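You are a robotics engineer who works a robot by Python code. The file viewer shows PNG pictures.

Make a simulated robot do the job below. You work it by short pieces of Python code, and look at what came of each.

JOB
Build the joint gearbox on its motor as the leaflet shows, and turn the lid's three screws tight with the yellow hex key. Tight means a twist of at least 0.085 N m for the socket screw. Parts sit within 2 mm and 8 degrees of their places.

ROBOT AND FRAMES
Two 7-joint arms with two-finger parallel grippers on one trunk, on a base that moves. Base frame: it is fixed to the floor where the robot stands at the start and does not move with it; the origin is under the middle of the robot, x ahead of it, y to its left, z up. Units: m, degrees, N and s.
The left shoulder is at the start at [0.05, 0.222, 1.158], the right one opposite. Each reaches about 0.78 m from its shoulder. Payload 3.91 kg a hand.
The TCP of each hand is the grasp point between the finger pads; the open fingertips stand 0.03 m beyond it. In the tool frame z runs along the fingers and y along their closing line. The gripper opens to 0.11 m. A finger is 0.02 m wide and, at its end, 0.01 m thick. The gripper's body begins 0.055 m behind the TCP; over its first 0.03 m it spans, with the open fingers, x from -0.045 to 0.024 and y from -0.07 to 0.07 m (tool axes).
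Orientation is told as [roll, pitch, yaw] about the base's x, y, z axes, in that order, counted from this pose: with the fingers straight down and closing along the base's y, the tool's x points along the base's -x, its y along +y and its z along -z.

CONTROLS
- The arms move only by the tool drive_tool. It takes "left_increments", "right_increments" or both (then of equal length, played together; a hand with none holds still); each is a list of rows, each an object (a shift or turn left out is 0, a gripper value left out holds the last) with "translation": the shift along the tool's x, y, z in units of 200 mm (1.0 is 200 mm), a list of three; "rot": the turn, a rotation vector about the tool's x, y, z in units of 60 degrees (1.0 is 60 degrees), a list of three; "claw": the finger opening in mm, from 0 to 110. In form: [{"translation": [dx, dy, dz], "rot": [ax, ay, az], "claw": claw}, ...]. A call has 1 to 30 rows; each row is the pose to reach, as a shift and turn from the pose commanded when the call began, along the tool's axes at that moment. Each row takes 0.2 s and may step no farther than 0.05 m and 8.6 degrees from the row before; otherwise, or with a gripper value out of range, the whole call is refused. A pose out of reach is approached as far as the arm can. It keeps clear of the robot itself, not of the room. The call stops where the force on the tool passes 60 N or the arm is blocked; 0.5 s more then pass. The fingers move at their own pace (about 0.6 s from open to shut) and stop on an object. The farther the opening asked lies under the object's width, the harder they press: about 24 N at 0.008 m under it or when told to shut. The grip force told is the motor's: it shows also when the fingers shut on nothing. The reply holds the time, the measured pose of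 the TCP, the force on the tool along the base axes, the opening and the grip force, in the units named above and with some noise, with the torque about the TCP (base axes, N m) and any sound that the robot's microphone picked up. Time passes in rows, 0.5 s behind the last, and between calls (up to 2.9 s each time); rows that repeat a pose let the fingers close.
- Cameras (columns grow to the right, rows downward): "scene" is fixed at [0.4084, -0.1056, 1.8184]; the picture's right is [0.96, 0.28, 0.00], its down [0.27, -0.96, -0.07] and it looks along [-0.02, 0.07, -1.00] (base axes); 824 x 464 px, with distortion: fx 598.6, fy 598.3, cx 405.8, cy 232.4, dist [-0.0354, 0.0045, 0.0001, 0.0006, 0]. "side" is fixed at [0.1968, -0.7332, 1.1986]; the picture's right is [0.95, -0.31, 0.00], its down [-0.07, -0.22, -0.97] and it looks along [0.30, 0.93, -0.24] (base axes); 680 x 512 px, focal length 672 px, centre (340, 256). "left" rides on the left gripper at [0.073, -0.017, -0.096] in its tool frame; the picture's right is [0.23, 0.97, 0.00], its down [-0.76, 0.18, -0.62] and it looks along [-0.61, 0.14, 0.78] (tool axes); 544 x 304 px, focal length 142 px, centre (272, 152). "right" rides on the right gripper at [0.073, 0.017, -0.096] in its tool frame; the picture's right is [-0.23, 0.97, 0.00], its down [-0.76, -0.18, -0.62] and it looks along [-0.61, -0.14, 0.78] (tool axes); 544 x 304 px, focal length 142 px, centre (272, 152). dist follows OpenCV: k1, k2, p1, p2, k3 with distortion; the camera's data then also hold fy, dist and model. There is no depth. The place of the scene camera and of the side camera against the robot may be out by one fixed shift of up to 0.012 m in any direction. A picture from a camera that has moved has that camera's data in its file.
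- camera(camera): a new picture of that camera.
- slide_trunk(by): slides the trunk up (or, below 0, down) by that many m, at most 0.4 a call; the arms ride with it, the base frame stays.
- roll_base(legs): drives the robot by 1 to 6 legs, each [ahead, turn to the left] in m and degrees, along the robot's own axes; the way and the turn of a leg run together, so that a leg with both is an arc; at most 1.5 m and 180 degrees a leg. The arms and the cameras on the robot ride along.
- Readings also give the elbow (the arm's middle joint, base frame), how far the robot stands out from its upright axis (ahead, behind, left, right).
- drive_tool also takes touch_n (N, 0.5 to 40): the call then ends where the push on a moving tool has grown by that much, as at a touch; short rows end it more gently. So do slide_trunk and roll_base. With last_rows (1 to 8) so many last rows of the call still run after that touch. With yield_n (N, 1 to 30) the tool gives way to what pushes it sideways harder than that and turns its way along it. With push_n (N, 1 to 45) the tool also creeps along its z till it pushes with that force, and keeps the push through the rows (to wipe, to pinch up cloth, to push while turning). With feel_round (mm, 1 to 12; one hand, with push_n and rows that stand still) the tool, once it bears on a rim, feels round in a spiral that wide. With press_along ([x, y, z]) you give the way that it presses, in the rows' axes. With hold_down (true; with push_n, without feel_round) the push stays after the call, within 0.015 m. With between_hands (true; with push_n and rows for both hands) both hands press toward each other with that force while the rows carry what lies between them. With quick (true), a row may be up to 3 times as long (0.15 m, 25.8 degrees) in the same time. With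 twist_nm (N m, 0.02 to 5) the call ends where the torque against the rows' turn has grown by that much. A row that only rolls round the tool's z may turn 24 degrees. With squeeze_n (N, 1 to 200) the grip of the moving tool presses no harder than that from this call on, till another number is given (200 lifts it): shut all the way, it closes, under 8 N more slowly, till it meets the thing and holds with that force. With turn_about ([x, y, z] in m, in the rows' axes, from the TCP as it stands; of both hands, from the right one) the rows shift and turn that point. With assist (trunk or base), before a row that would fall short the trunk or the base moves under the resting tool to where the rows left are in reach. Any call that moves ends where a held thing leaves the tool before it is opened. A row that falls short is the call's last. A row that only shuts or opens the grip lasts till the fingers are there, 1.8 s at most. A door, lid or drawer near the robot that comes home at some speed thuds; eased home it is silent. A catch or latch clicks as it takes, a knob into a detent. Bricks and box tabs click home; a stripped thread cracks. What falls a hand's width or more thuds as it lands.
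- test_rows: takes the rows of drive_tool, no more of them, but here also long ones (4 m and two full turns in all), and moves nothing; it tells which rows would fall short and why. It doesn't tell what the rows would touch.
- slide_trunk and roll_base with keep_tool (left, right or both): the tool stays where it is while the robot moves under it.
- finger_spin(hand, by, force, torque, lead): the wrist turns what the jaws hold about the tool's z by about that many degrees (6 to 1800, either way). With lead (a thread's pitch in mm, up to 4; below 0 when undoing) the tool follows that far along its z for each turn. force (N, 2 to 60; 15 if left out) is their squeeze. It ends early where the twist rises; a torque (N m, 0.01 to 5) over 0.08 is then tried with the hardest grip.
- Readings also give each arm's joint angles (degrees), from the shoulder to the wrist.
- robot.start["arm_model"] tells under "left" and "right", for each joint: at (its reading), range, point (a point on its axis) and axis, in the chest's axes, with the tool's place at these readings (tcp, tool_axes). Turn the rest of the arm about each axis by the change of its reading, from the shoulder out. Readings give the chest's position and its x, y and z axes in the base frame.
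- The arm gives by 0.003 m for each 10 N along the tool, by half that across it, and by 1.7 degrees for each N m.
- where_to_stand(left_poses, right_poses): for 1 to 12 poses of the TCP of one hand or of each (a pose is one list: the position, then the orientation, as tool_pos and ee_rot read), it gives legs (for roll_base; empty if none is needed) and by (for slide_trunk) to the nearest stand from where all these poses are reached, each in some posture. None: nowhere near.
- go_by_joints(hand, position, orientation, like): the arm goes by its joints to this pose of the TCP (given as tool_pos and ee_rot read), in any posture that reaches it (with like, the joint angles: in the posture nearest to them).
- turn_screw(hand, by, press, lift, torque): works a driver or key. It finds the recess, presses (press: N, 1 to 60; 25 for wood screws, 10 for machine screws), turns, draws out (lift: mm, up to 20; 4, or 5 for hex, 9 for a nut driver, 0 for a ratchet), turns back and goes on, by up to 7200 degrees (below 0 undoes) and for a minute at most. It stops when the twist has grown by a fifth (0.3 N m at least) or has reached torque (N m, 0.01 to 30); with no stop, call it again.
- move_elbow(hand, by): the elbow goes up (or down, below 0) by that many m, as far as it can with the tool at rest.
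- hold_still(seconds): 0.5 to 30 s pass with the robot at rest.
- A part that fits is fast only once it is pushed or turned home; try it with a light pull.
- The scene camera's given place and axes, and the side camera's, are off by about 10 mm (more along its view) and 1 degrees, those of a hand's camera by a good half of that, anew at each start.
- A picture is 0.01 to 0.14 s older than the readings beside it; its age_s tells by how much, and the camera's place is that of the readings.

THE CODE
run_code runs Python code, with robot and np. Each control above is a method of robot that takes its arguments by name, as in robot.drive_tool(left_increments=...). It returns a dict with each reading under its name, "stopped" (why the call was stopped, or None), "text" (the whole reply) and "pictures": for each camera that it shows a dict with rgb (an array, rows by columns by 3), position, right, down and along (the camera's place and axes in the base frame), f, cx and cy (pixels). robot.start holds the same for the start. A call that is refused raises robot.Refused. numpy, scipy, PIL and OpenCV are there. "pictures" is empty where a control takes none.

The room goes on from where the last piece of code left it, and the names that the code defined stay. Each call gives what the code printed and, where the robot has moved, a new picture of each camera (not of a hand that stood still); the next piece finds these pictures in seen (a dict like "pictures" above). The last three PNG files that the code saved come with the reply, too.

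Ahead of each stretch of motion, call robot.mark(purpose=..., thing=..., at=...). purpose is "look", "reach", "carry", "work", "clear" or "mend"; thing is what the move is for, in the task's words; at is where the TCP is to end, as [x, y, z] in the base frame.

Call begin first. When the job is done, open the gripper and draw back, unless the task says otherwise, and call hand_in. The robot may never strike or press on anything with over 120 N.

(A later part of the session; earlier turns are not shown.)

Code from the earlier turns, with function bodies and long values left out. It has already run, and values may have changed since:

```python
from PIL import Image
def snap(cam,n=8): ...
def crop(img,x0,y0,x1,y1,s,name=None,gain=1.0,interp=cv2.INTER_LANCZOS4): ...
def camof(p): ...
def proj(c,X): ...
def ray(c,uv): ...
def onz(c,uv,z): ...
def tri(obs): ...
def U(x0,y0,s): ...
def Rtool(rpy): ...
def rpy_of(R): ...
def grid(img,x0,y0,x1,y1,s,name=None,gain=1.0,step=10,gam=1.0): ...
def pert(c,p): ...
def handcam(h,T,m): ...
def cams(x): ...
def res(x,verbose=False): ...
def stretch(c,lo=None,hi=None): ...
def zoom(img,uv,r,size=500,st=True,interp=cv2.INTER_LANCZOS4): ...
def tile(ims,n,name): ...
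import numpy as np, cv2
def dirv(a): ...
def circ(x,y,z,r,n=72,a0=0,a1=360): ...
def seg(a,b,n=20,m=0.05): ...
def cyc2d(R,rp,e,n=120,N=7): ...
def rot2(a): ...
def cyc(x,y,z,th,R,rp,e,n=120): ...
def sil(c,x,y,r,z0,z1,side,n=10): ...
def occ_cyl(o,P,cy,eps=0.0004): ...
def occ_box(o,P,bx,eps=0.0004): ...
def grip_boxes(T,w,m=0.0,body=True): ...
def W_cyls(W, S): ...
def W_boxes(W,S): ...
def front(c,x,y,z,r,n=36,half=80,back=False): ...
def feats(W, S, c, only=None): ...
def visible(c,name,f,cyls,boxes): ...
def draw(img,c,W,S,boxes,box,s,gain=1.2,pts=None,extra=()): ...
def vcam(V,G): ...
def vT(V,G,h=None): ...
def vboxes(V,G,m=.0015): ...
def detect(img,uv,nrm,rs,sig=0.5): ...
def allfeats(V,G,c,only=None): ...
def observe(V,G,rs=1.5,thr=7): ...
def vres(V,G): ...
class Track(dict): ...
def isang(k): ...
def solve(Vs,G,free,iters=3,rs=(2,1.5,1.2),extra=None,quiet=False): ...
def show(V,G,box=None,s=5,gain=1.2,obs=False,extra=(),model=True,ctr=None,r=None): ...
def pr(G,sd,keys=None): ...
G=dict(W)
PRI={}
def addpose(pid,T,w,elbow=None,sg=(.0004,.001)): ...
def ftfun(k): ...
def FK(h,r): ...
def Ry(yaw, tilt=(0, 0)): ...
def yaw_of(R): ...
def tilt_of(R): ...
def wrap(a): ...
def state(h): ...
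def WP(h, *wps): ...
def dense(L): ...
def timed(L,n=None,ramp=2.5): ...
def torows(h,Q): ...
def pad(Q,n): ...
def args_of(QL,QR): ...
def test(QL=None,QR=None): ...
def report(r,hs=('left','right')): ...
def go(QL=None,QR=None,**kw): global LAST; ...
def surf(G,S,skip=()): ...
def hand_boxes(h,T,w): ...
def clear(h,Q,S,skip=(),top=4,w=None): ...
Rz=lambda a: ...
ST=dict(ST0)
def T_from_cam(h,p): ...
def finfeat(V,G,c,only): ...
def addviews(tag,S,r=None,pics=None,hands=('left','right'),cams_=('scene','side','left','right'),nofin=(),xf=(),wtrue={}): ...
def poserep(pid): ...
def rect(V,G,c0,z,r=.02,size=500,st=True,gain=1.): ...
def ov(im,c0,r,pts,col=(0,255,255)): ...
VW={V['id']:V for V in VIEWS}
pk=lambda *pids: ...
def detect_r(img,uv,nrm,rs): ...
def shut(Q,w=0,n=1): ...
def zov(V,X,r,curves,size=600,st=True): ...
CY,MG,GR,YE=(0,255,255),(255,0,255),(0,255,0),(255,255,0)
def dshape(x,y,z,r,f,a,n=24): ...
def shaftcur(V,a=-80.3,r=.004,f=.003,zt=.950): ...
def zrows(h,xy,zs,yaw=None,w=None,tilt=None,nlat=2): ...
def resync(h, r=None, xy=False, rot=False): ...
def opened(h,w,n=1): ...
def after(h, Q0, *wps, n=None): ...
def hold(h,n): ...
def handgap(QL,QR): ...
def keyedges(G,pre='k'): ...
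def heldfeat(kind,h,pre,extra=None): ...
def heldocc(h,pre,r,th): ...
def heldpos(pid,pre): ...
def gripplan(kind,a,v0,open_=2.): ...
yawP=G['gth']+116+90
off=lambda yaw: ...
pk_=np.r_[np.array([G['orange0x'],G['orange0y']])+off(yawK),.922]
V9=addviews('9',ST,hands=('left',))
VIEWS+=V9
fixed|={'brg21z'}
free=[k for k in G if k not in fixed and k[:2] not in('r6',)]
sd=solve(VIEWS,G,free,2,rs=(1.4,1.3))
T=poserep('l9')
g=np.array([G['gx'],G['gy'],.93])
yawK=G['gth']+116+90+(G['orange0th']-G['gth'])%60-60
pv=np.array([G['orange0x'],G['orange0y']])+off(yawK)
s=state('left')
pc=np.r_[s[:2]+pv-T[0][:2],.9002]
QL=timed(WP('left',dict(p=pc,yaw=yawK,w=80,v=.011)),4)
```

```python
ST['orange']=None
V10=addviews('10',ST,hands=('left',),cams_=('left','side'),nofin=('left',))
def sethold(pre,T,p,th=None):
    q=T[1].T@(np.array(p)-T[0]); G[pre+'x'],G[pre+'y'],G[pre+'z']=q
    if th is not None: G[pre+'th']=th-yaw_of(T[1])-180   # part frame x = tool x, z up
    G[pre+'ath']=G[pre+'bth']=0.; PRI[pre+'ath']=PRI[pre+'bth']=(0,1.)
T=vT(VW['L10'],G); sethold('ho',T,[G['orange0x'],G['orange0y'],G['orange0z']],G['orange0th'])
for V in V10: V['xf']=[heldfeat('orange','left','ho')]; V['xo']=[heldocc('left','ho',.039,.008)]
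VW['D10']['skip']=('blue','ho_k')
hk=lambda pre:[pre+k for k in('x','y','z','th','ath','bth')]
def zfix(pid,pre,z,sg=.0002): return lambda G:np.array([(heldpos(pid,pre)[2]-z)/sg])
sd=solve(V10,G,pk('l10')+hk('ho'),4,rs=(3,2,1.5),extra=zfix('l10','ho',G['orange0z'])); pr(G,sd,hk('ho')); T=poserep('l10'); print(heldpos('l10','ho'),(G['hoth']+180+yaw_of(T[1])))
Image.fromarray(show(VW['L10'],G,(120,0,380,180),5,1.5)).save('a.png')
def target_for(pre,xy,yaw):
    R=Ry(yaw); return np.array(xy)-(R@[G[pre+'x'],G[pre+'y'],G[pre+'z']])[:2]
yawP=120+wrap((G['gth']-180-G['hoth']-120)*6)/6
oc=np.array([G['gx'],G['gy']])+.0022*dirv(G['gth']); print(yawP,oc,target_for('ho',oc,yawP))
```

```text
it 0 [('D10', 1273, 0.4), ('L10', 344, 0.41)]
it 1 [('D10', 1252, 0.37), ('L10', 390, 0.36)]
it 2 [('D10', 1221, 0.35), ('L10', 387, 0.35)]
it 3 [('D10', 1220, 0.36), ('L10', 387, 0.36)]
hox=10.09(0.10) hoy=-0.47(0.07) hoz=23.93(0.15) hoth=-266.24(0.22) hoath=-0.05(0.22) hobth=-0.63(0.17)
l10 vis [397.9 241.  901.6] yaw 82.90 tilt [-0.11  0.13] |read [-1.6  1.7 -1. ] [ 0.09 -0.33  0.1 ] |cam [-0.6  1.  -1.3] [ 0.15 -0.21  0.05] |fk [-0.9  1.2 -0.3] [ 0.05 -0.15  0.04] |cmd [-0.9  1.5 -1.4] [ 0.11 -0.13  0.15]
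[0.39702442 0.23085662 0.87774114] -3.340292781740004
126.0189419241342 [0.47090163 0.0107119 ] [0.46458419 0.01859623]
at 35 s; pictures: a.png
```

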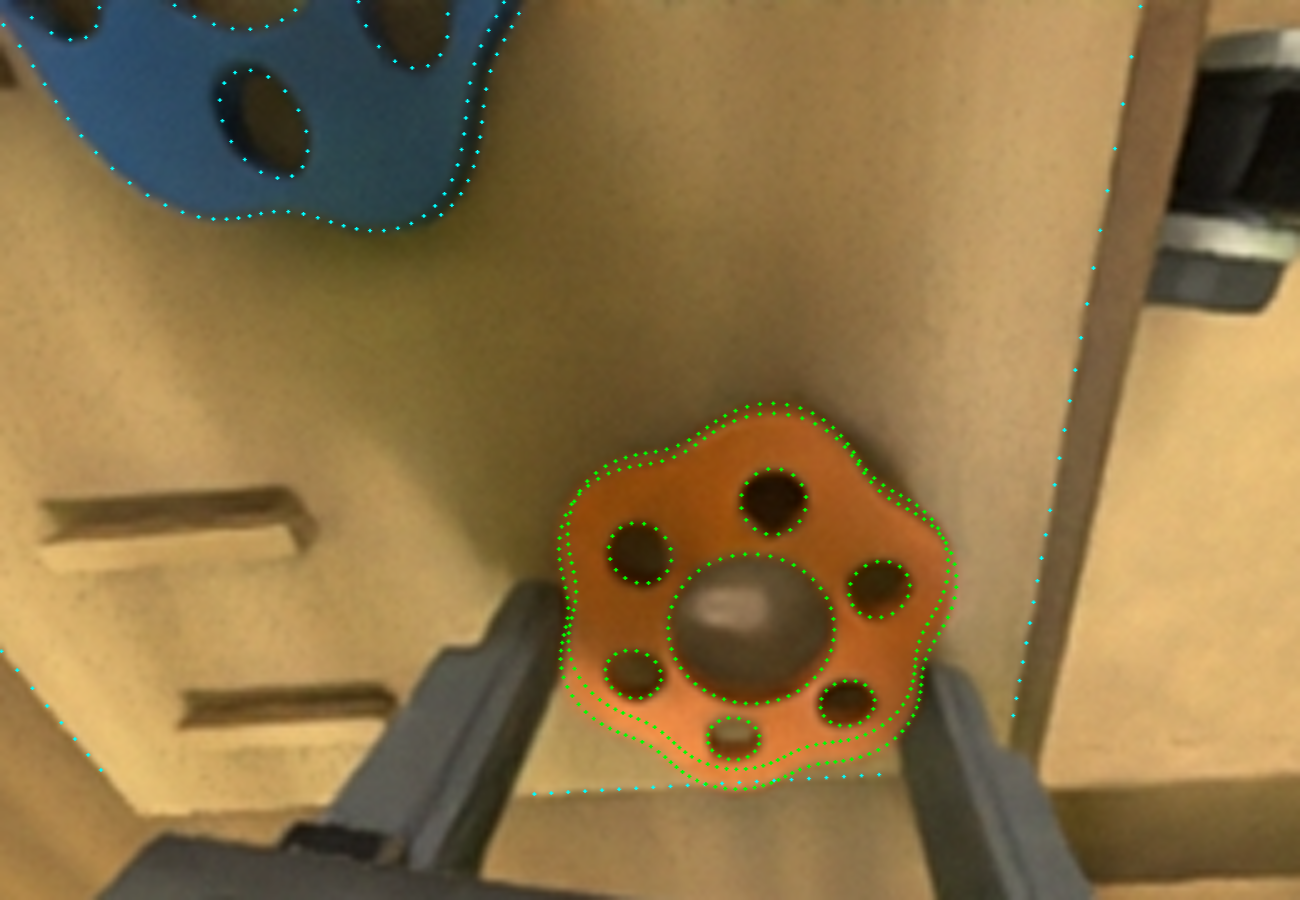

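```python
tg=np.r_[target_for('ho',oc,yawP)+[-.0003,.0011],.9875]
QL=timed(WP('left',dict(p=[.405,.215,1.0],r=.05,v=.03),dict(p=[tg[0],tg[1]+.004,1.0],yaw=yawP,r=.02),dict(p=tg,v=.012)))
print(len(QL),clear('left',QL,ST,w=.073),handgap(QL,hold('right',1)))
print([ (round(q[2]-.032,3), round(float(np.linalg.norm(q[:2]-[G['gx'],G['gy']])),3)) for q in QL])
robot.mark(purpose='carry',thing='orange disc into the pin ring',at=tg.tolist())
r=go(QL,None)
```

```text
12 [('pin3', 10.8, 'row', 11, 'box', 3), ('pin6', 11.1, 'row', 11, 'box', 0), ('pin5', 12.6, 'row', 10, 'box', 0), ('pin4', 29.9, 'row', 7, 'box', 0)] [252, 245, 237, 223, 197, 163, 132, 100, 64, 35, 29, 28]
[(np.float64(0.874), 0.239), (np.float64(0.891), 0.235), (np.float64(0.918), 0.227), (np.float64(0.946), 0.214), (np.float64(0.964), 0.187), (np.float64(0.968), 0.153), (np.float64(0.968), 0.117), (np.float64(0.968), 0.081), (np.float64(0.968), 0.046), (np.float64(0.965), 0.016), (np.float64(0.958), 0.01), (np.float64(0.956), 0.009)]
t 37.4 stopped: None
left pos [0.464  0.0202 0.9876] rpy [0.0, -0.2, 125.8] F [0.0, 0.1, -0.3] M [0.02, -0.03, -0.03] w 0.0726 g 18.8 | meas-cmd [-0.3  0.5  0.1] [ 0.16  0.12 -0.22] fk-cmd [-0.   1.7  1.4] q [92.2, 15.3, -91.3, 84.1, -87.8, 89.7, 14.6]
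  > left joints allow a turn about the tool's z of: [180.0, -160.0]
at 37 s; pictures: scene, left, side
```

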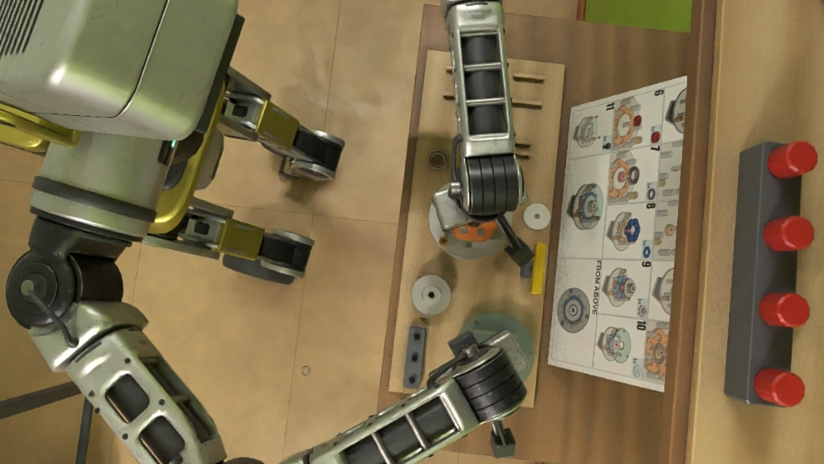

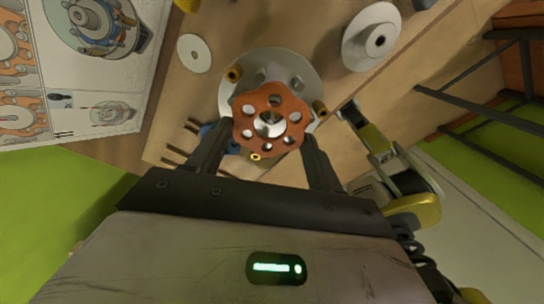

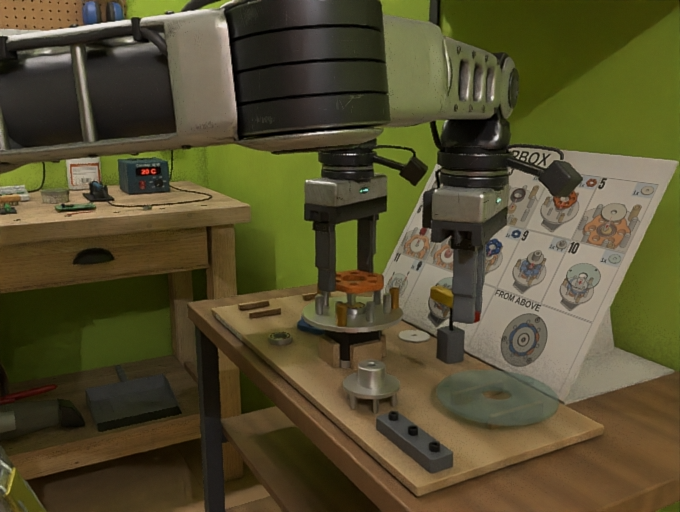

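```python
V11=addviews('11',ST,hands=('left',),nofin=('left',))
for k in('x','y','z','th','ath','bth'): G['hp'+k]=G['ho'+k]
PRI['hpath']=PRI['hpbth']=(0,2.); PRI['hpz']=(G['hoz'],.001)
for V in V11: V['xf']=[heldfeat('orange','left','hp')]; V['xo']=[heldocc('left','hp',.040,.008)]
VW['D11']['skip']=('blue','hp_k')
sd=solve([VW['L11'],VW['D11']],G,pk('l11')+hk('hp'),4,rs=(3,2,1.5)); pr(G,sd,hk('hp')); T=poserep('l11'); hp=heldpos('l11','hp'); print(hp,(G['hpth']+180+yaw_of(T[1]))%60-120,oc,G['gth'])
Image.fromarray(show(VW['L11'],G,(140,0,420,180),5,1.5)).save('a.png')
Image.fromarray(show(VW['D11'],G,ctr=hp-[0,0,.01],r=60,s=10,gain=1.5)).save('b.png')
```

```text
it 0 [('L11', 822, 0.63), ('D11', 1183, 0.42)]
it 1 [('L11', 831, 0.51), ('D11', 1169, 0.39)]
it 2 [('L11', 821, 0.49), ('D11', 1144, 0.37)]
it 3 [('L11', 820, 0.48), ('D11', 1144, 0.37)]
hpx=9.99(0.08) hpy=-0.64(0.06) hpz=23.84(0.10) hpth=-266.88(0.22) hpath=-0.01(0.16) hpbth=-0.38(0.17)
l11 vis [466.3  19.7 988.8] yaw 125.79 tilt [0.18 0.24] |read [-2.3  0.5 -1.2] [-0.02 -0.12  0.  ] |cam [-1.3  0.2 -0.7] [-0.    0.    0.05] |fk [-2.   1.6  0.2] [-0.01 -0.17  0.04] |cmd [-2.  -0.  -1.3] [-0.18 -0.24  0.22]
[0.47251553 0.01206778 0.96488031] -81.0874738503947 [0.47090163 0.0107119 ] -80.22497217212712
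at 37 s; pictures: a.png, b.png
```

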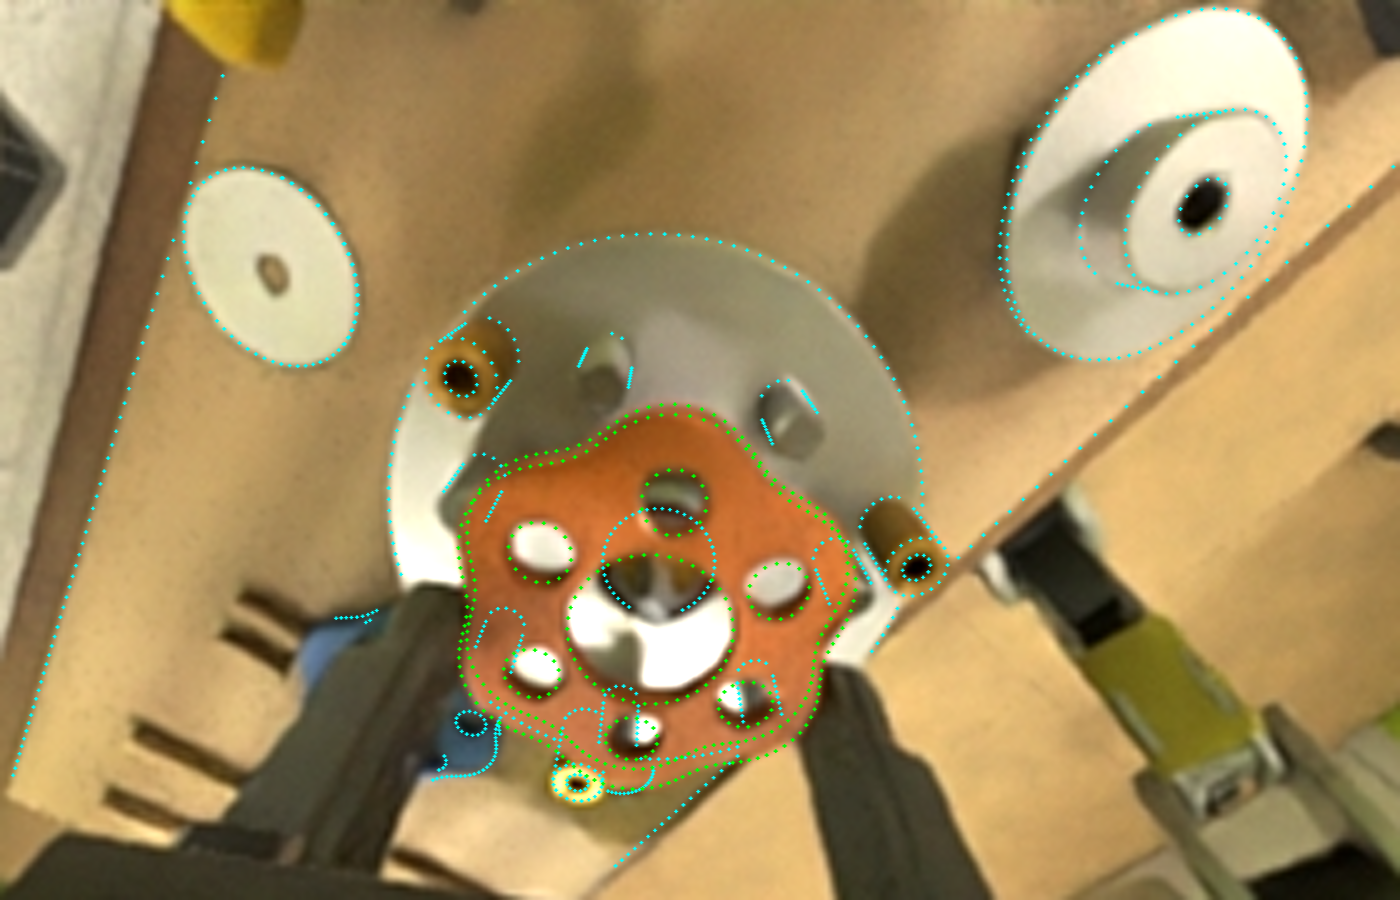

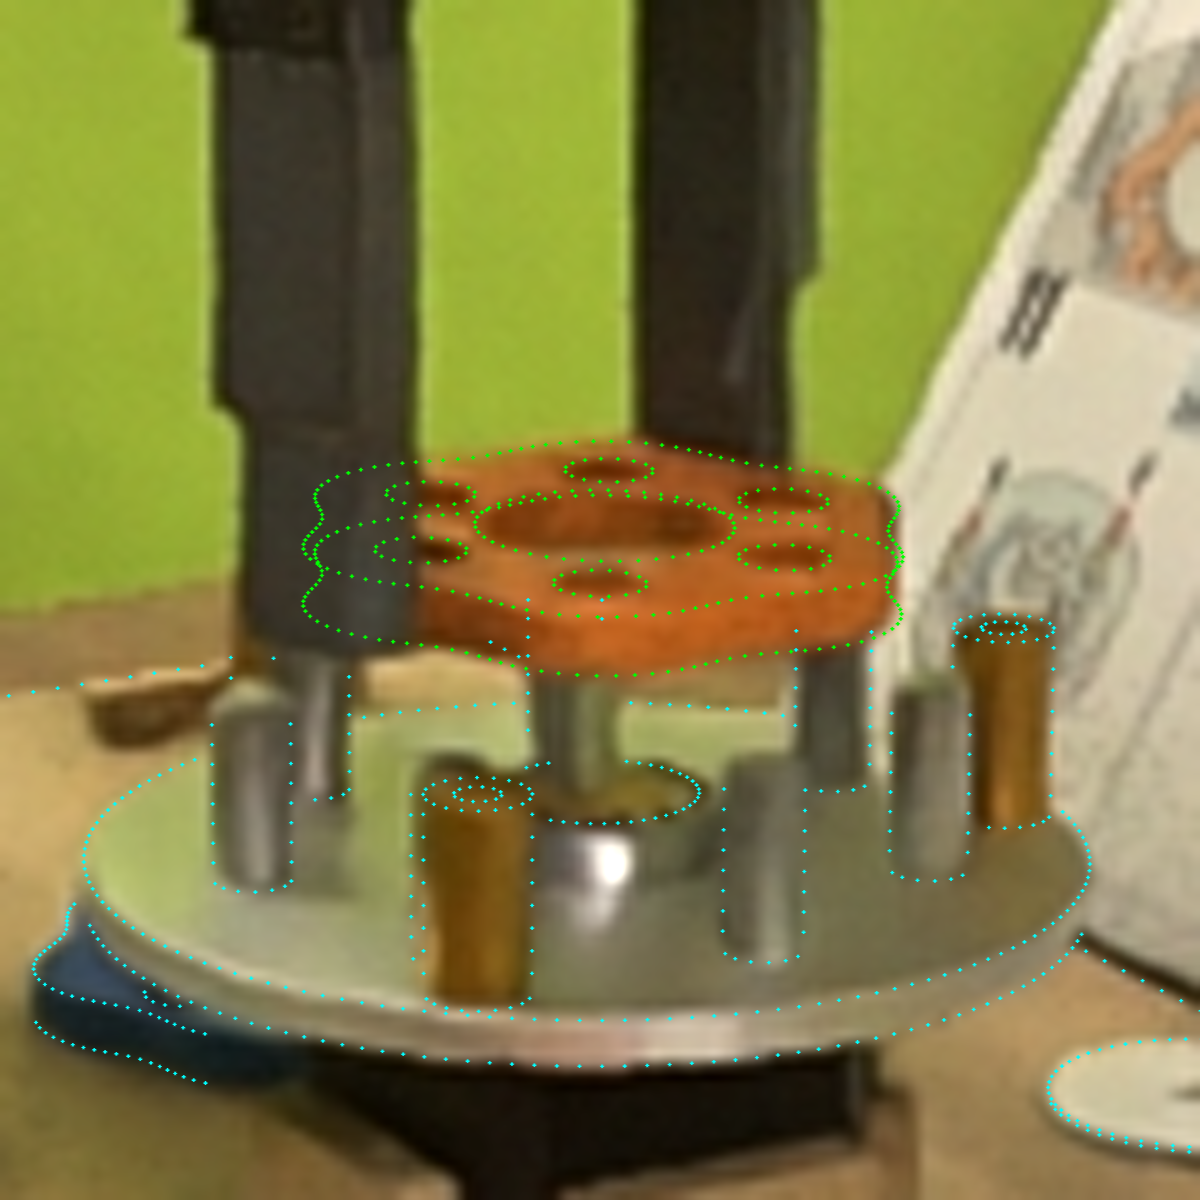

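```python
s=state('left'); dy=.6; oc=np.array([.47095,.01085])
d=oc-hp[:2]-(rot2(dy)@(hp[:2]-T[0][:2])-(hp[:2]-T[0][:2])); xy=s[:2]+d+[.0003,0]; print(d)
zs=[.985,.982,.980,.9785,.977,.9755,.974,.972,.969,.966,.964,.9625,.961,.9595,.958,.9565,.955,.954,.953,.9525]
robot.mark(purpose='carry',thing='orange disc into the pin ring and onto the bearing',at=[*xy.tolist(),.9535])
r=go(zrows('left',xy,zs,yaw=s[3]+dy),None,touch_n=5)
if r['stopped']: resync('left')
```

```text
[-0.00164532 -0.0012838 ]
t 41.6 stopped: None
left pos [0.4638 0.0186 0.954 ] rpy [-0.1, 0.0, 126.8] F [-0.9, 0.0, 1.8] M [-0.01, 0.01, -0.02] w 0.0726 g 18.8 | meas-cmd [0.9 0.2 1.5] [ 0.06 -0.08  0.18] fk-cmd [0.5 0.7 2.2] q [88.9, 14.9, -93.3, 83.8, -90.6, 86.4, 15.8]
  > left joints allow a turn about the tool's z of: [180.0, -150.0]
at 42 s; pictures: scene, left, side
```

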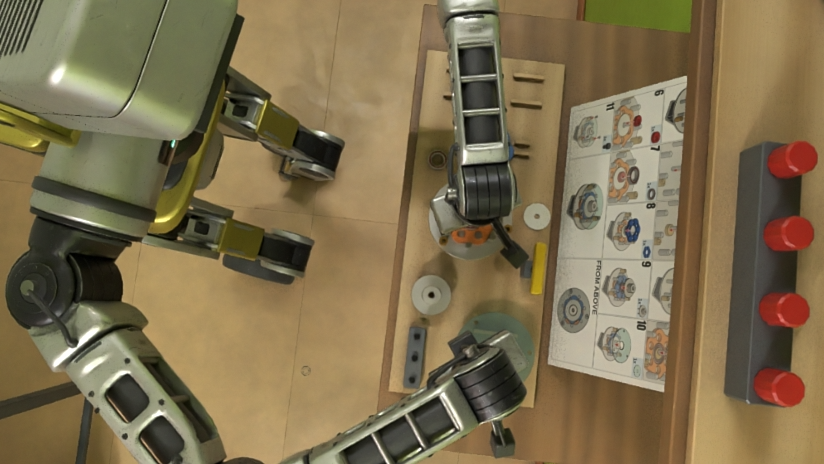

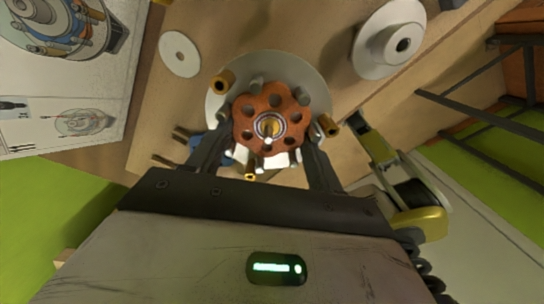

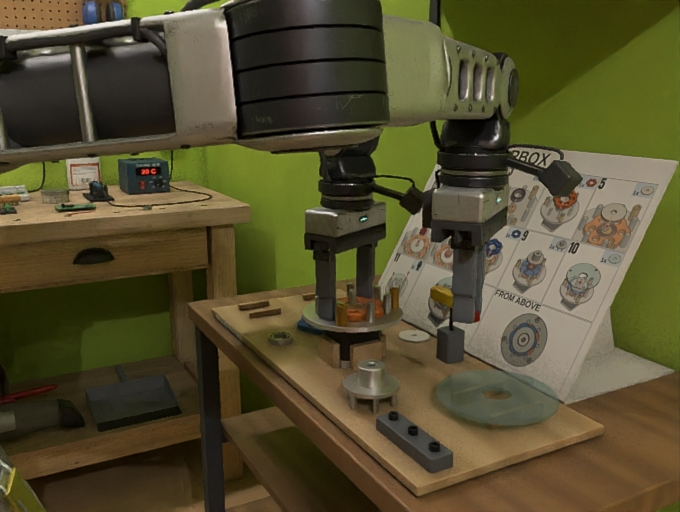

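```python
V12=addviews('12',ST,hands=('left',),cams_=('left','side'),nofin=('left',))
for k in('x','y','z','th','ath','bth'): G['hq'+k]=G['hp'+k]
PRI['hqath']=PRI['hqbth']=(0,2.); PRI['hqz']=(G['hoz'],.001)
for V in V12: V['xf']=[heldfeat('orange','left','hq')]; V['xo']=[heldocc('left','hq',.040,.008)]
VW['D12']['skip']=('blue','hq_k')
sd=solve(V12,G,pk('l12')+hk('hq'),3,rs=(2,1.5)); pr(G,sd,hk('hq')); T=poserep('l12'); hp=heldpos('l12','hq'); print(hp,(G['hqth']+180+yaw_of(T[1]))%60-120)
tile([zov(VW['L12'],hp,55,[],700),zov(VW['D12'],hp,55,[],700)],2,'a.png')
G.update(orange1x=hp[0],orange1y=hp[1],orange1z=hp[2],orange1th=(G['hqth']+180+yaw_of(T[1]))%60-120)
for yaw in range(20,140,10): print(yaw,clear('left',[G['washer0x'],G['washer0y'],.8905,yaw,0,0,52],ST,('washer',)))
pr(G,{},['washer0x','washer0y','washer0z','zb','Rw','tw'])
ws=[G['washer0x'],G['washer0y'],G['washer0z']]
tile([zov(VW[v],ws,r_,[(circ(*ws,G['Rw'],48)[0],CY),(circ(ws[0],ws[1],G['zb'],G['Rw'],48)[0],GR)],600) for v,r_ in(('D0',22),('L12',32))],2,'b.png')
```

```text
it 0 [('D12', 1081, 0.4), ('L12', 826, 0.57)]
it 1 [('D12', 1047, 0.38), ('L12', 843, 0.58)]
it 2 [('D12', 1046, 0.38), ('L12', 847, 0.58)]
hqx=9.56(0.09) hqy=-0.29(0.06) hqz=24.30(0.10) hqth=-266.48(0.23) hqath=1.13(0.20) hqbth=0.52(0.18)
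l12 vis [465.1  18.  954.3] yaw 126.78 tilt [0.13 0.21] |read [-1.3  0.6 -0.3] [-0.07 -0.29  0.02] |cam [-2.  -1.2 -2.2] [-0.06 -0.1   0.  ] |fk [-1.7  1.   0.4] [-0.09 -0.14  0.08] |cmd [-2.2  0.4 -1.8] [-0.13 -0.21 -0.16]
[0.47101    0.01059073 0.92996299] -79.70238293348949
20 [('key', -1.0, 'row', 0, 'box', 6), ('shaft', 20.6, 'row', 0, 'box', 7), ('leaflet', 22.8, 'row', 0, 'box', 3), ('so0', 33.3, 'row', 0, 'box', 8)]
30 [('key', -1.0, 'row', 0, 'box', 6), ('leaflet', 17.2, 'row', 0, 'box', 3), ('so0', 21.3, 'row', 0, 'box', 7), ('plate', 38.0, 'row', 0, 'box', 1)]
40 [('key', -1.0, 'row', 0, 'box', 6), ('leaflet', 12.3, 'row', 0, 'box', 3), ('so0', 21.3, 'row', 0, 'box', 7), ('plate', 32.9, 'row', 0, 'box', 1)]
50 [('key', 5.7, 'row', 0, 'box', 6), ('leaflet', 8.7, 'row', 0, 'box', 3), ('so0', 21.3, 'row', 0, 'box', 7), ('plate', 25.5, 'row', 0, 'box', 1)]
60 [('leaflet', 5.8, 'row', 0, 'box', 3), ('plate', 18.2, 'row', 0, 'box', 1), ('key', 22.0, 'row', 0, 'box', 7)]
70 [('leaflet', 3.7, 'row', 0, 'box', 3), ('plate', 11.9, 'row', 0, 'box', 1), ('key', 22.0, 'row', 0, 'box', 7)]
80 [('leaflet', 2.7, 'row', 0, 'box', 3), ('pin2', 6.4, 'row', 0, 'box', 6), ('plate', 7.1, 'row', 0, 'box', 1), ('key', 22.0, 'row', 0, 'box', 7)]
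90 [('pin2', -1.5, 'row', 0, 'box', 6), ('leaflet', 2.6, 'row', 0, 'box', 3), ('plate', 4.3, 'row', 0, 'box', 1), ('key', 22.0, 'row', 0, 'box', 7)]
100 [('pin2', -1.5, 'row', 0, 'box', 6), ('leaflet', 3.4, 'row', 0, 'box', 3), ('plate', 3.6, 'row', 0, 'box', 1), ('key', 22.0, 'row', 0, 'box', 7)]
110 [('so0', -1.7, 'row', 0, 'box', 6), ('leaflet', 2.6, 'row', 0, 'box', 3), ('plate', 4.9, 'row', 0, 'box', 1), ('key', 22.0, 'row', 0, 'box', 7)]
120 [('so0', -1.7, 'row', 0, 'box', 6), ('leaflet', 2.6, 'row', 0, 'box', 3), ('plate', 3.9, 'row', 0, 'box', 1), ('key', 23.1, 'row', 0, 'box', 7)]
130 [('so0', -1.7, 'row', 0, 'box', 6), ('leaflet', 3.4, 'row', 0, 'box', 3), ('plate', 3.9, 'row', 0, 'box', 1), ('motor', 30.3, 'row', 0, 'box', 0)]
washer0x=575.43(0.00) washer0y=53.58(0.00) washer0z=863.77(0.00) zb=860.75(0.00) Rw=21.29(0.00) tw=0.71(0.00)
at 42 s; pictures: a.png, b.png
```

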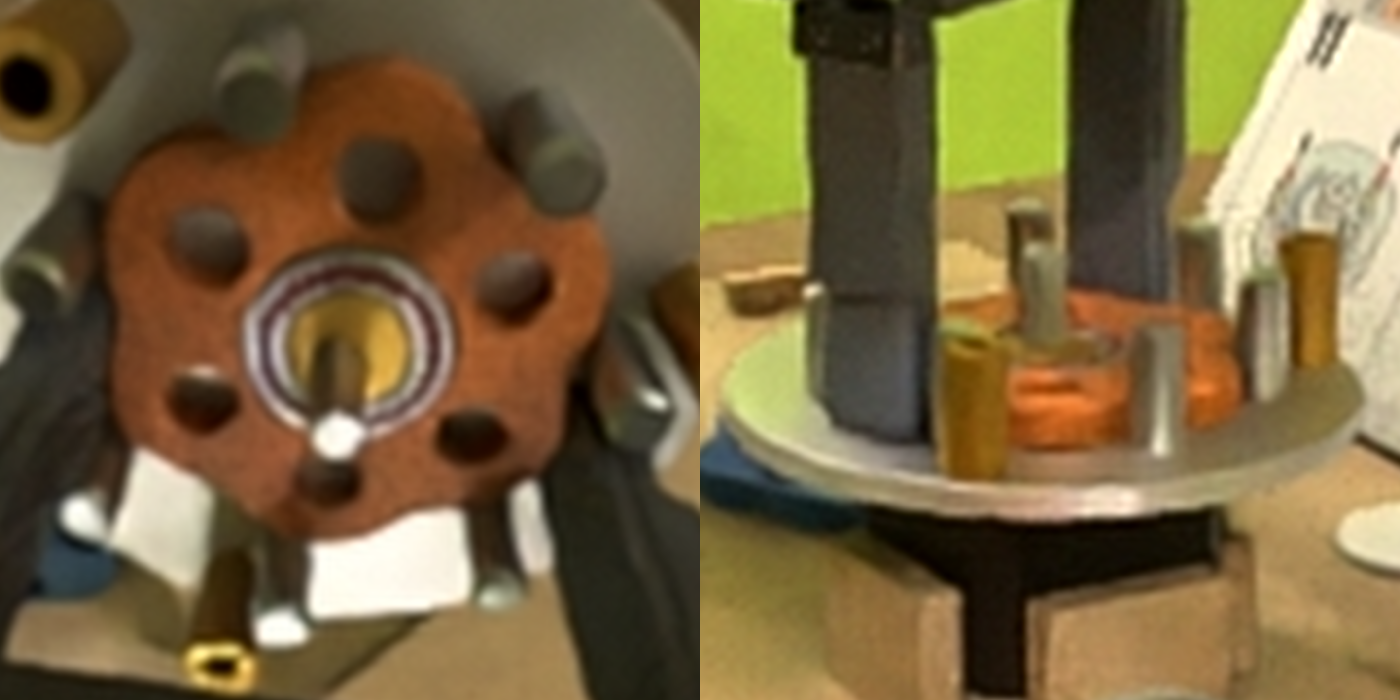

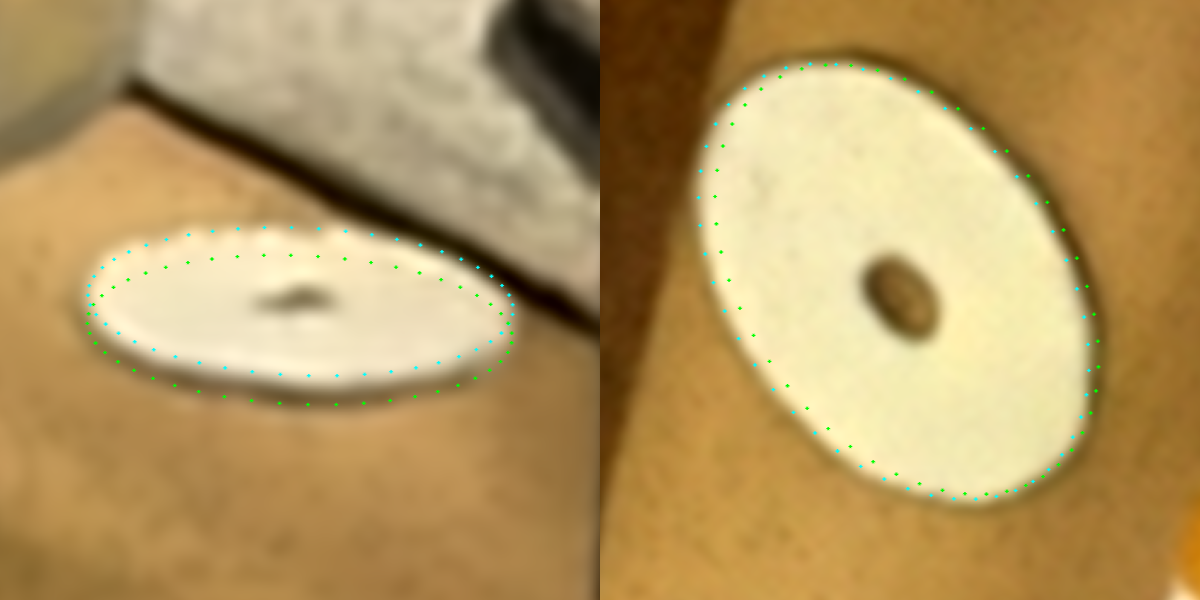

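```python
ST['orange']='orange1'
pc=np.array([G['washer0x']-.001,G['washer0y']+.0008,.908])
QL=after('left',opened('left',77),dict(z=.992,r=.008,v=.02),dict(p=[.570,.056,.992],yaw=54,w=50,r=.02),dict(p=pc,v=.025))
print(len(QL),clear('left',QL,ST,('orange',),top=6),handgap(QL,hold('right',1)))
print(np.round(QL[:8,:3],4))
test(QL,None)
```

```text
18 [('plate', -0.3, 'row', 0, 'box', 0), ('pin3', 2.5, 'row', 1, 'box', 3), ('pin6', 2.9, 'row', 1, 'box', 0), ('pin2', 10.9, 'row', 3, 'box', 3), ('shaft', 12.0, 'row', 6, 'box', 0), ('pin5', 13.2, 'row', 3, 'box', 0)] [28, 28, 28, 28, 26, 25, 27, 28, 31, 34, 37, 41, 45, 48, 48, 52, 54, 54]
[[0.4629 0.0184 0.9525]
 [0.4629 0.0184 0.9563]
 [0.4629 0.0184 0.9677]
 [0.463  0.0184 0.9856]
 [0.4734 0.0221 0.992 ]
 [0.4844 0.026  0.992 ]
 [0.4955 0.0298 0.992 ]
 [0.5066 0.0337 0.992 ]]
every row is in reach
at 42 s; pictures: scene, side
```

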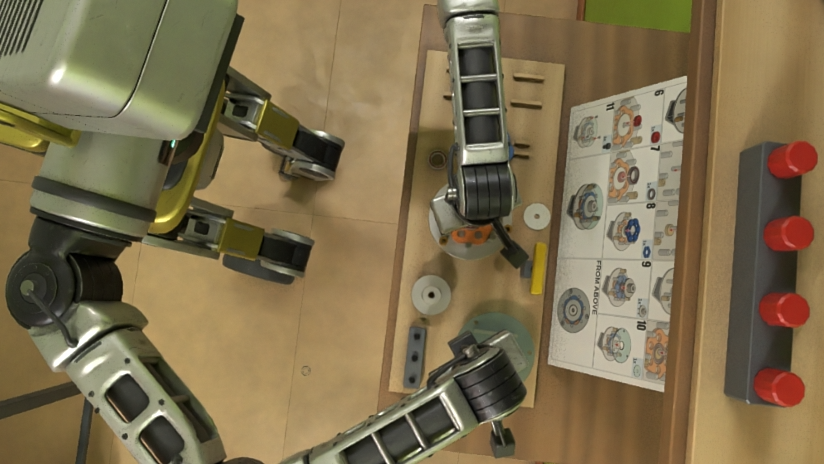

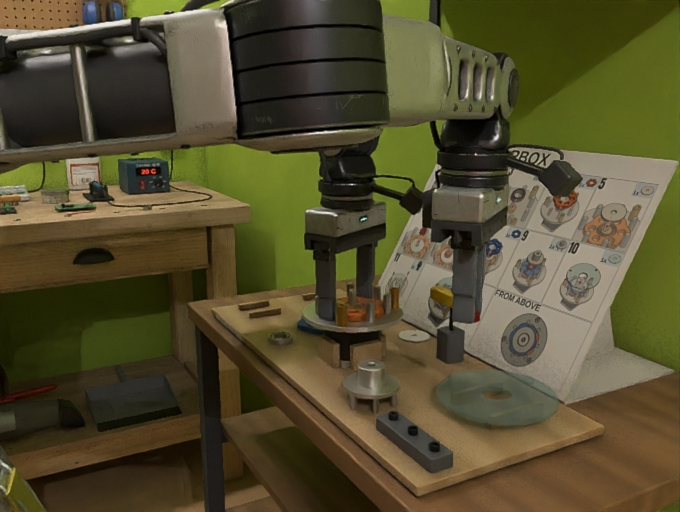

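```python
QL=after('left',opened('left',77),dict(z=.998,r=.008,v=.02),dict(p=[.570,.056,.995],yaw=54,w=50,r=.02),dict(p=pc,v=.025))
robot.mark(purpose='reach',thing='white washer (after letting go of the orange disc)',at=pc.tolist())
r=go(QL,None)
```

```text
t 46.0 stopped: None
left pos [0.5763 0.0549 0.9087] rpy [0.1, 0.1, 54.0] F [0.2, -0.5, 0.0] M [0.01, 0.04, 0.0] w 0.0501 g 0.1 | meas-cmd [1.9 0.5 0.7] [-0.02  0.14 -0.  ] fk-cmd [1.2 0.8 1.9] q [83.6, 4.5, -93.0, 44.8, -91.9, 83.0, -85.5]
  > left joints allow a turn about the tool's z of: [80.0, -250.0]
at 46 s; pictures: scene, left, side
```

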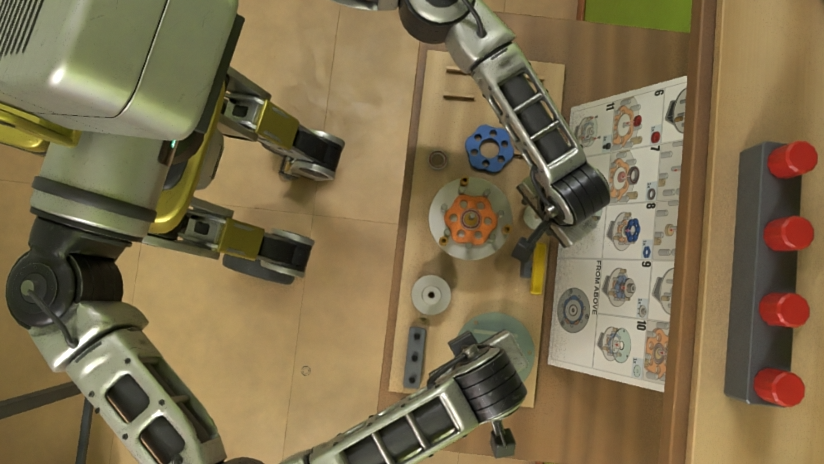

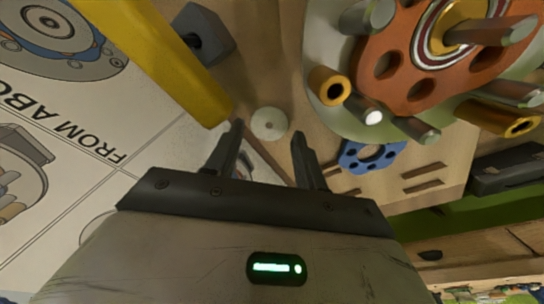

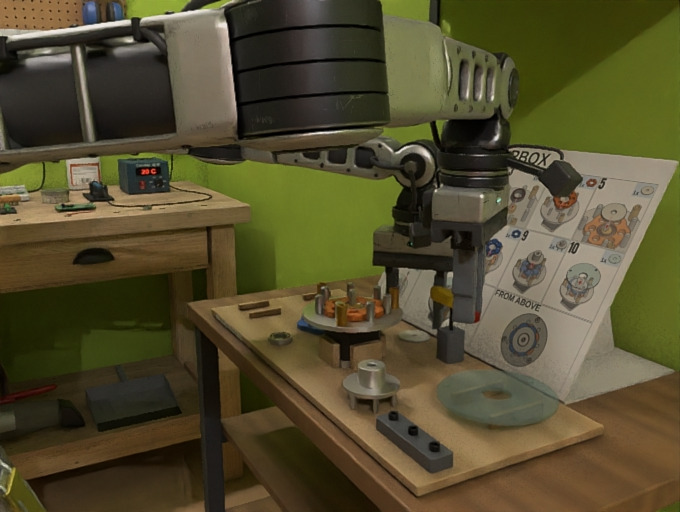

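```python
V13=addviews('13',ST,hands=('left',)); VIEWS+=V13; VW['D13']['skip']=('blue','washer')
for V in V13: V['S']['brg2']=None
sd=solve([VW['L13']],G,pk('l13'),3,rs=(3,2,1.5))
fixed|={k for k in G if k[:2] in('ho','hp','hq')}|set(pk('r6','l10','l11','l12'))
free=[k for k in G if k not in fixed]
sd=solve(VIEWS,G,free,2,rs=(1.4,1.3)); pr(G,sd,'gx gy gth zp zb e td orange1x orange1y orange1z orange1th washer0x washer0y washer0z Rw'.split())
T=poserep('l13')
Image.fromarray(show(VW['L13'],G,(150,0,544,190),4,1.5)).save('a.png')
grid(VW['L13']['img'],340,0,544,130,7,'b.png',1.5)
```

```text
it 0 [('L13', 664, 0.56)]
it 1 [('L13', 700, 0.49)]
it 2 [('L13', 680, 0.46)]
it 0 [('R7', 386, 0.32), ('L8', 755, 0.39), ('S9', 946, 0.31), ('D9', 1248, 0.36), ('L9', 484, 0.36), ('S13', 675, 0.37), ('D13', 1089, 0.42), ('L13', 678, 0.43)]
it 1 [('R7', 384, 0.32), ('L8', 749, 0.39), ('S9', 943, 0.31), ('D9', 1239, 0.35), ('L9', 483, 0.36), ('S13', 674, 0.37), ('D13', 1085, 0.41), ('L13', 665, 0.42)]
gx=470.61(0.25) gy=12.99(0.24) gth=-80.19(0.06) zp=922.79(0.13) zb=860.73(0.17) e=2.33(0.02) td=7.31(0.07) orange1x=471.16(0.25) orange1y=10.46(0.25) orange1z=930.31(0.14) orange1th=-79.45(0.19) washer0x=575.51(0.32) washer0y=53.73(0.28) washer0z=863.74(0.17) Rw=21.28(0.05)
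l13 vis [575.6  53.5 909.3] yaw 53.92 tilt [0.04 0.15] |read [ 0.7  1.4 -0.6] [-0.06 -0.01  0.08] |cam [ 0.1  1.3 -1.8] [-0.1   0.03 -0.  ] |fk [-0.   1.7  0.6] [-0.15 -0.08  0.01] |cmd [-1.2  0.9 -1.3] [-0.04 -0.15  0.08]
at 46 s; pictures: a.png, b.png
```

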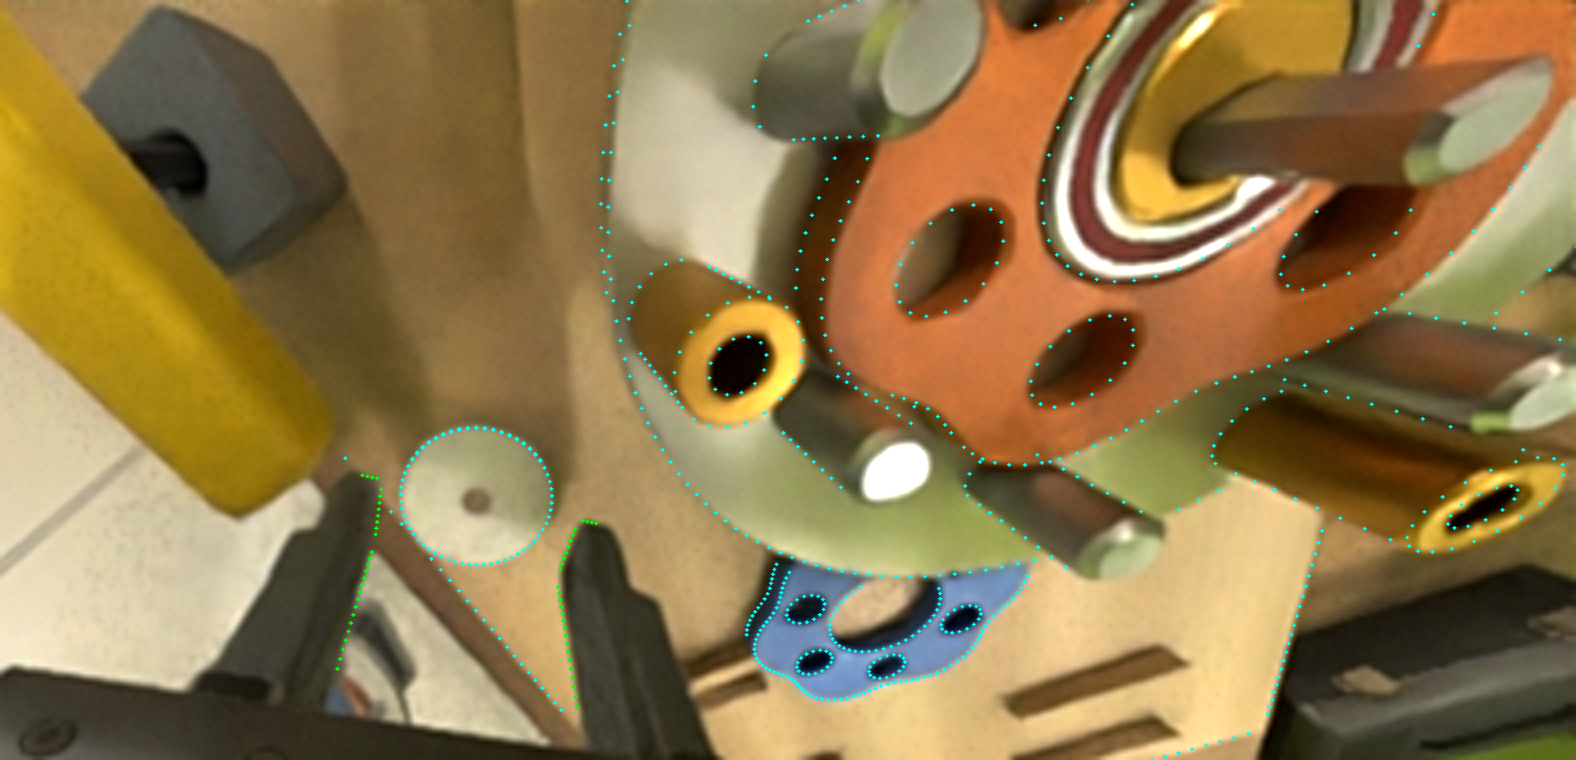

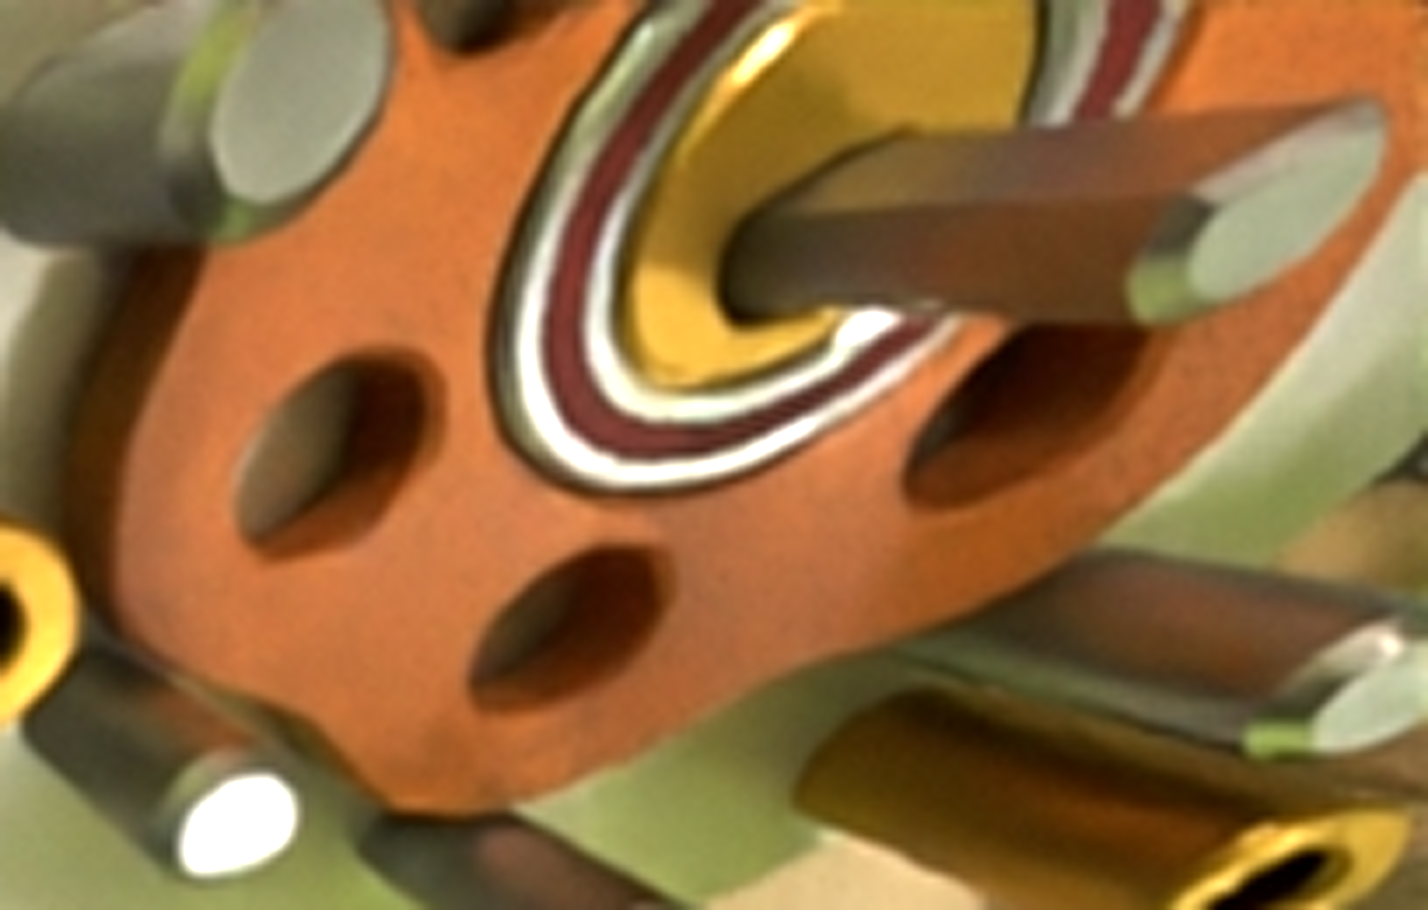

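```python
s=state('left'); xy=s[:2]+[-.0001,.0002]
zs=[.904,.899,.895,.8925,.8912,.8903,.8896,.889,.889]
robot.mark(purpose='reach',thing='white washer',at=[*xy.tolist(),.889])
r=go(zrows('left',xy,zs,w=48),None,touch_n=3)
```

```text
t 48.0 stopped: stopped in row 7 (left hand): the force on the tool changed by as much as was asked; the commanded pose now lies on the row's line, as far along as the tool got
left pos [0.5758 0.0558 0.8912] rpy [0.0, 0.1, 54.0] F [0.8, 0.5, 0.5] M [0.04, 0.01, -0.01] w 0.0477 g 0.1 | meas-cmd [1.5 1.2 2.2] [-0.08  0.06 -0.  ] fk-cmd [0.4 1.8 3.4] q [81.9, 4.2, -93.5, 43.9, -92.6, 81.4, -85.9]
  > left joints allow a turn about the tool's z of: [80.0, -260.0]
  > stopped in row 7 (left hand): the force on the tool changed by as much as was asked; the commanded pose now lies on the row's line, as far along as the tool got
at 48 s; pictures: scene, left, side
```

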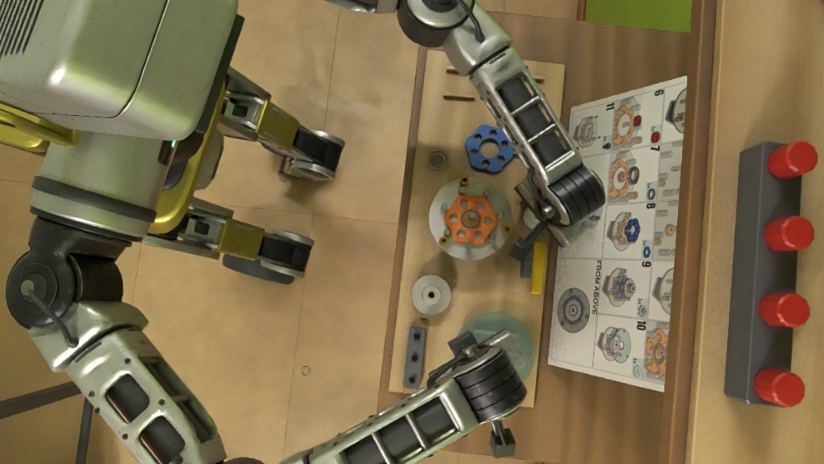

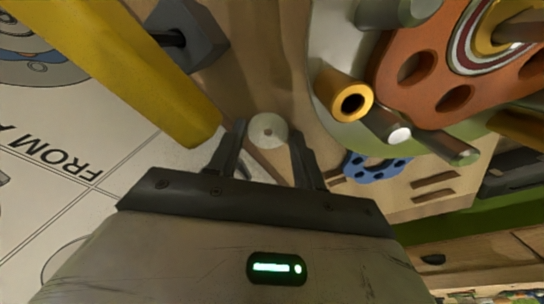

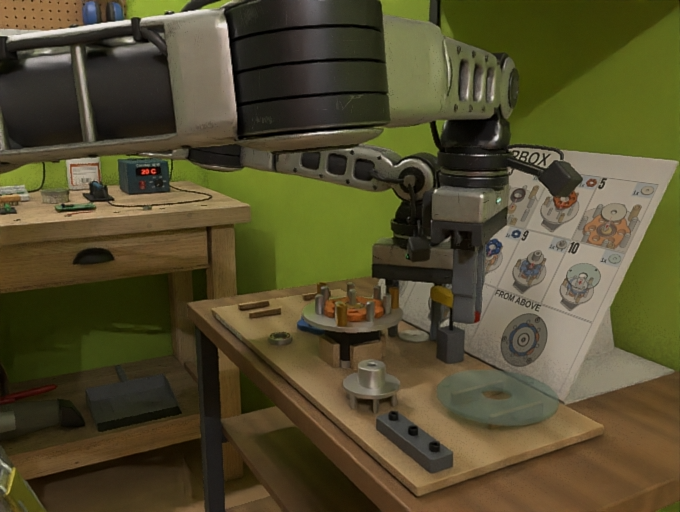

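```python
V14=addviews('14',ST,hands=('left',),cams_=('left',)); VW['L14']['S']['brg2']=None
sd=solve(V14,G,pk('l14'),3,rs=(3,2,1.5)); T=poserep('l14')
ws=[G['washer0x'],G['washer0y'],G['washer0z']]
tile([zov(VW['L14'],ws,40,[],700),zoom(seen['side']['rgb'],proj(vcam(VW['D13'],G),np.array(ws)),40,700)],2,'a.png')
```

```text
it 0 [('L14', 570, 0.5)]
it 1 [('L14', 584, 0.45)]
it 2 [('L14', 586, 0.44)]
l14 vis [575.2  54.7 892.1] yaw 53.96 tilt [0.01 0.12] |read [ 0.6  1.1 -0.9] [-0.09 -0.06  0.04] |cam [-0.4  1.4 -1.9] [-0.12 -0.06 -0.09] |fk [-0.4  1.6  0.3] [-0.05 -0.04  0.01] |cmd [-0.9 -0.1 -3.1] [-0.01 -0.12  0.04]
at 48 s; pictures: a.png
```

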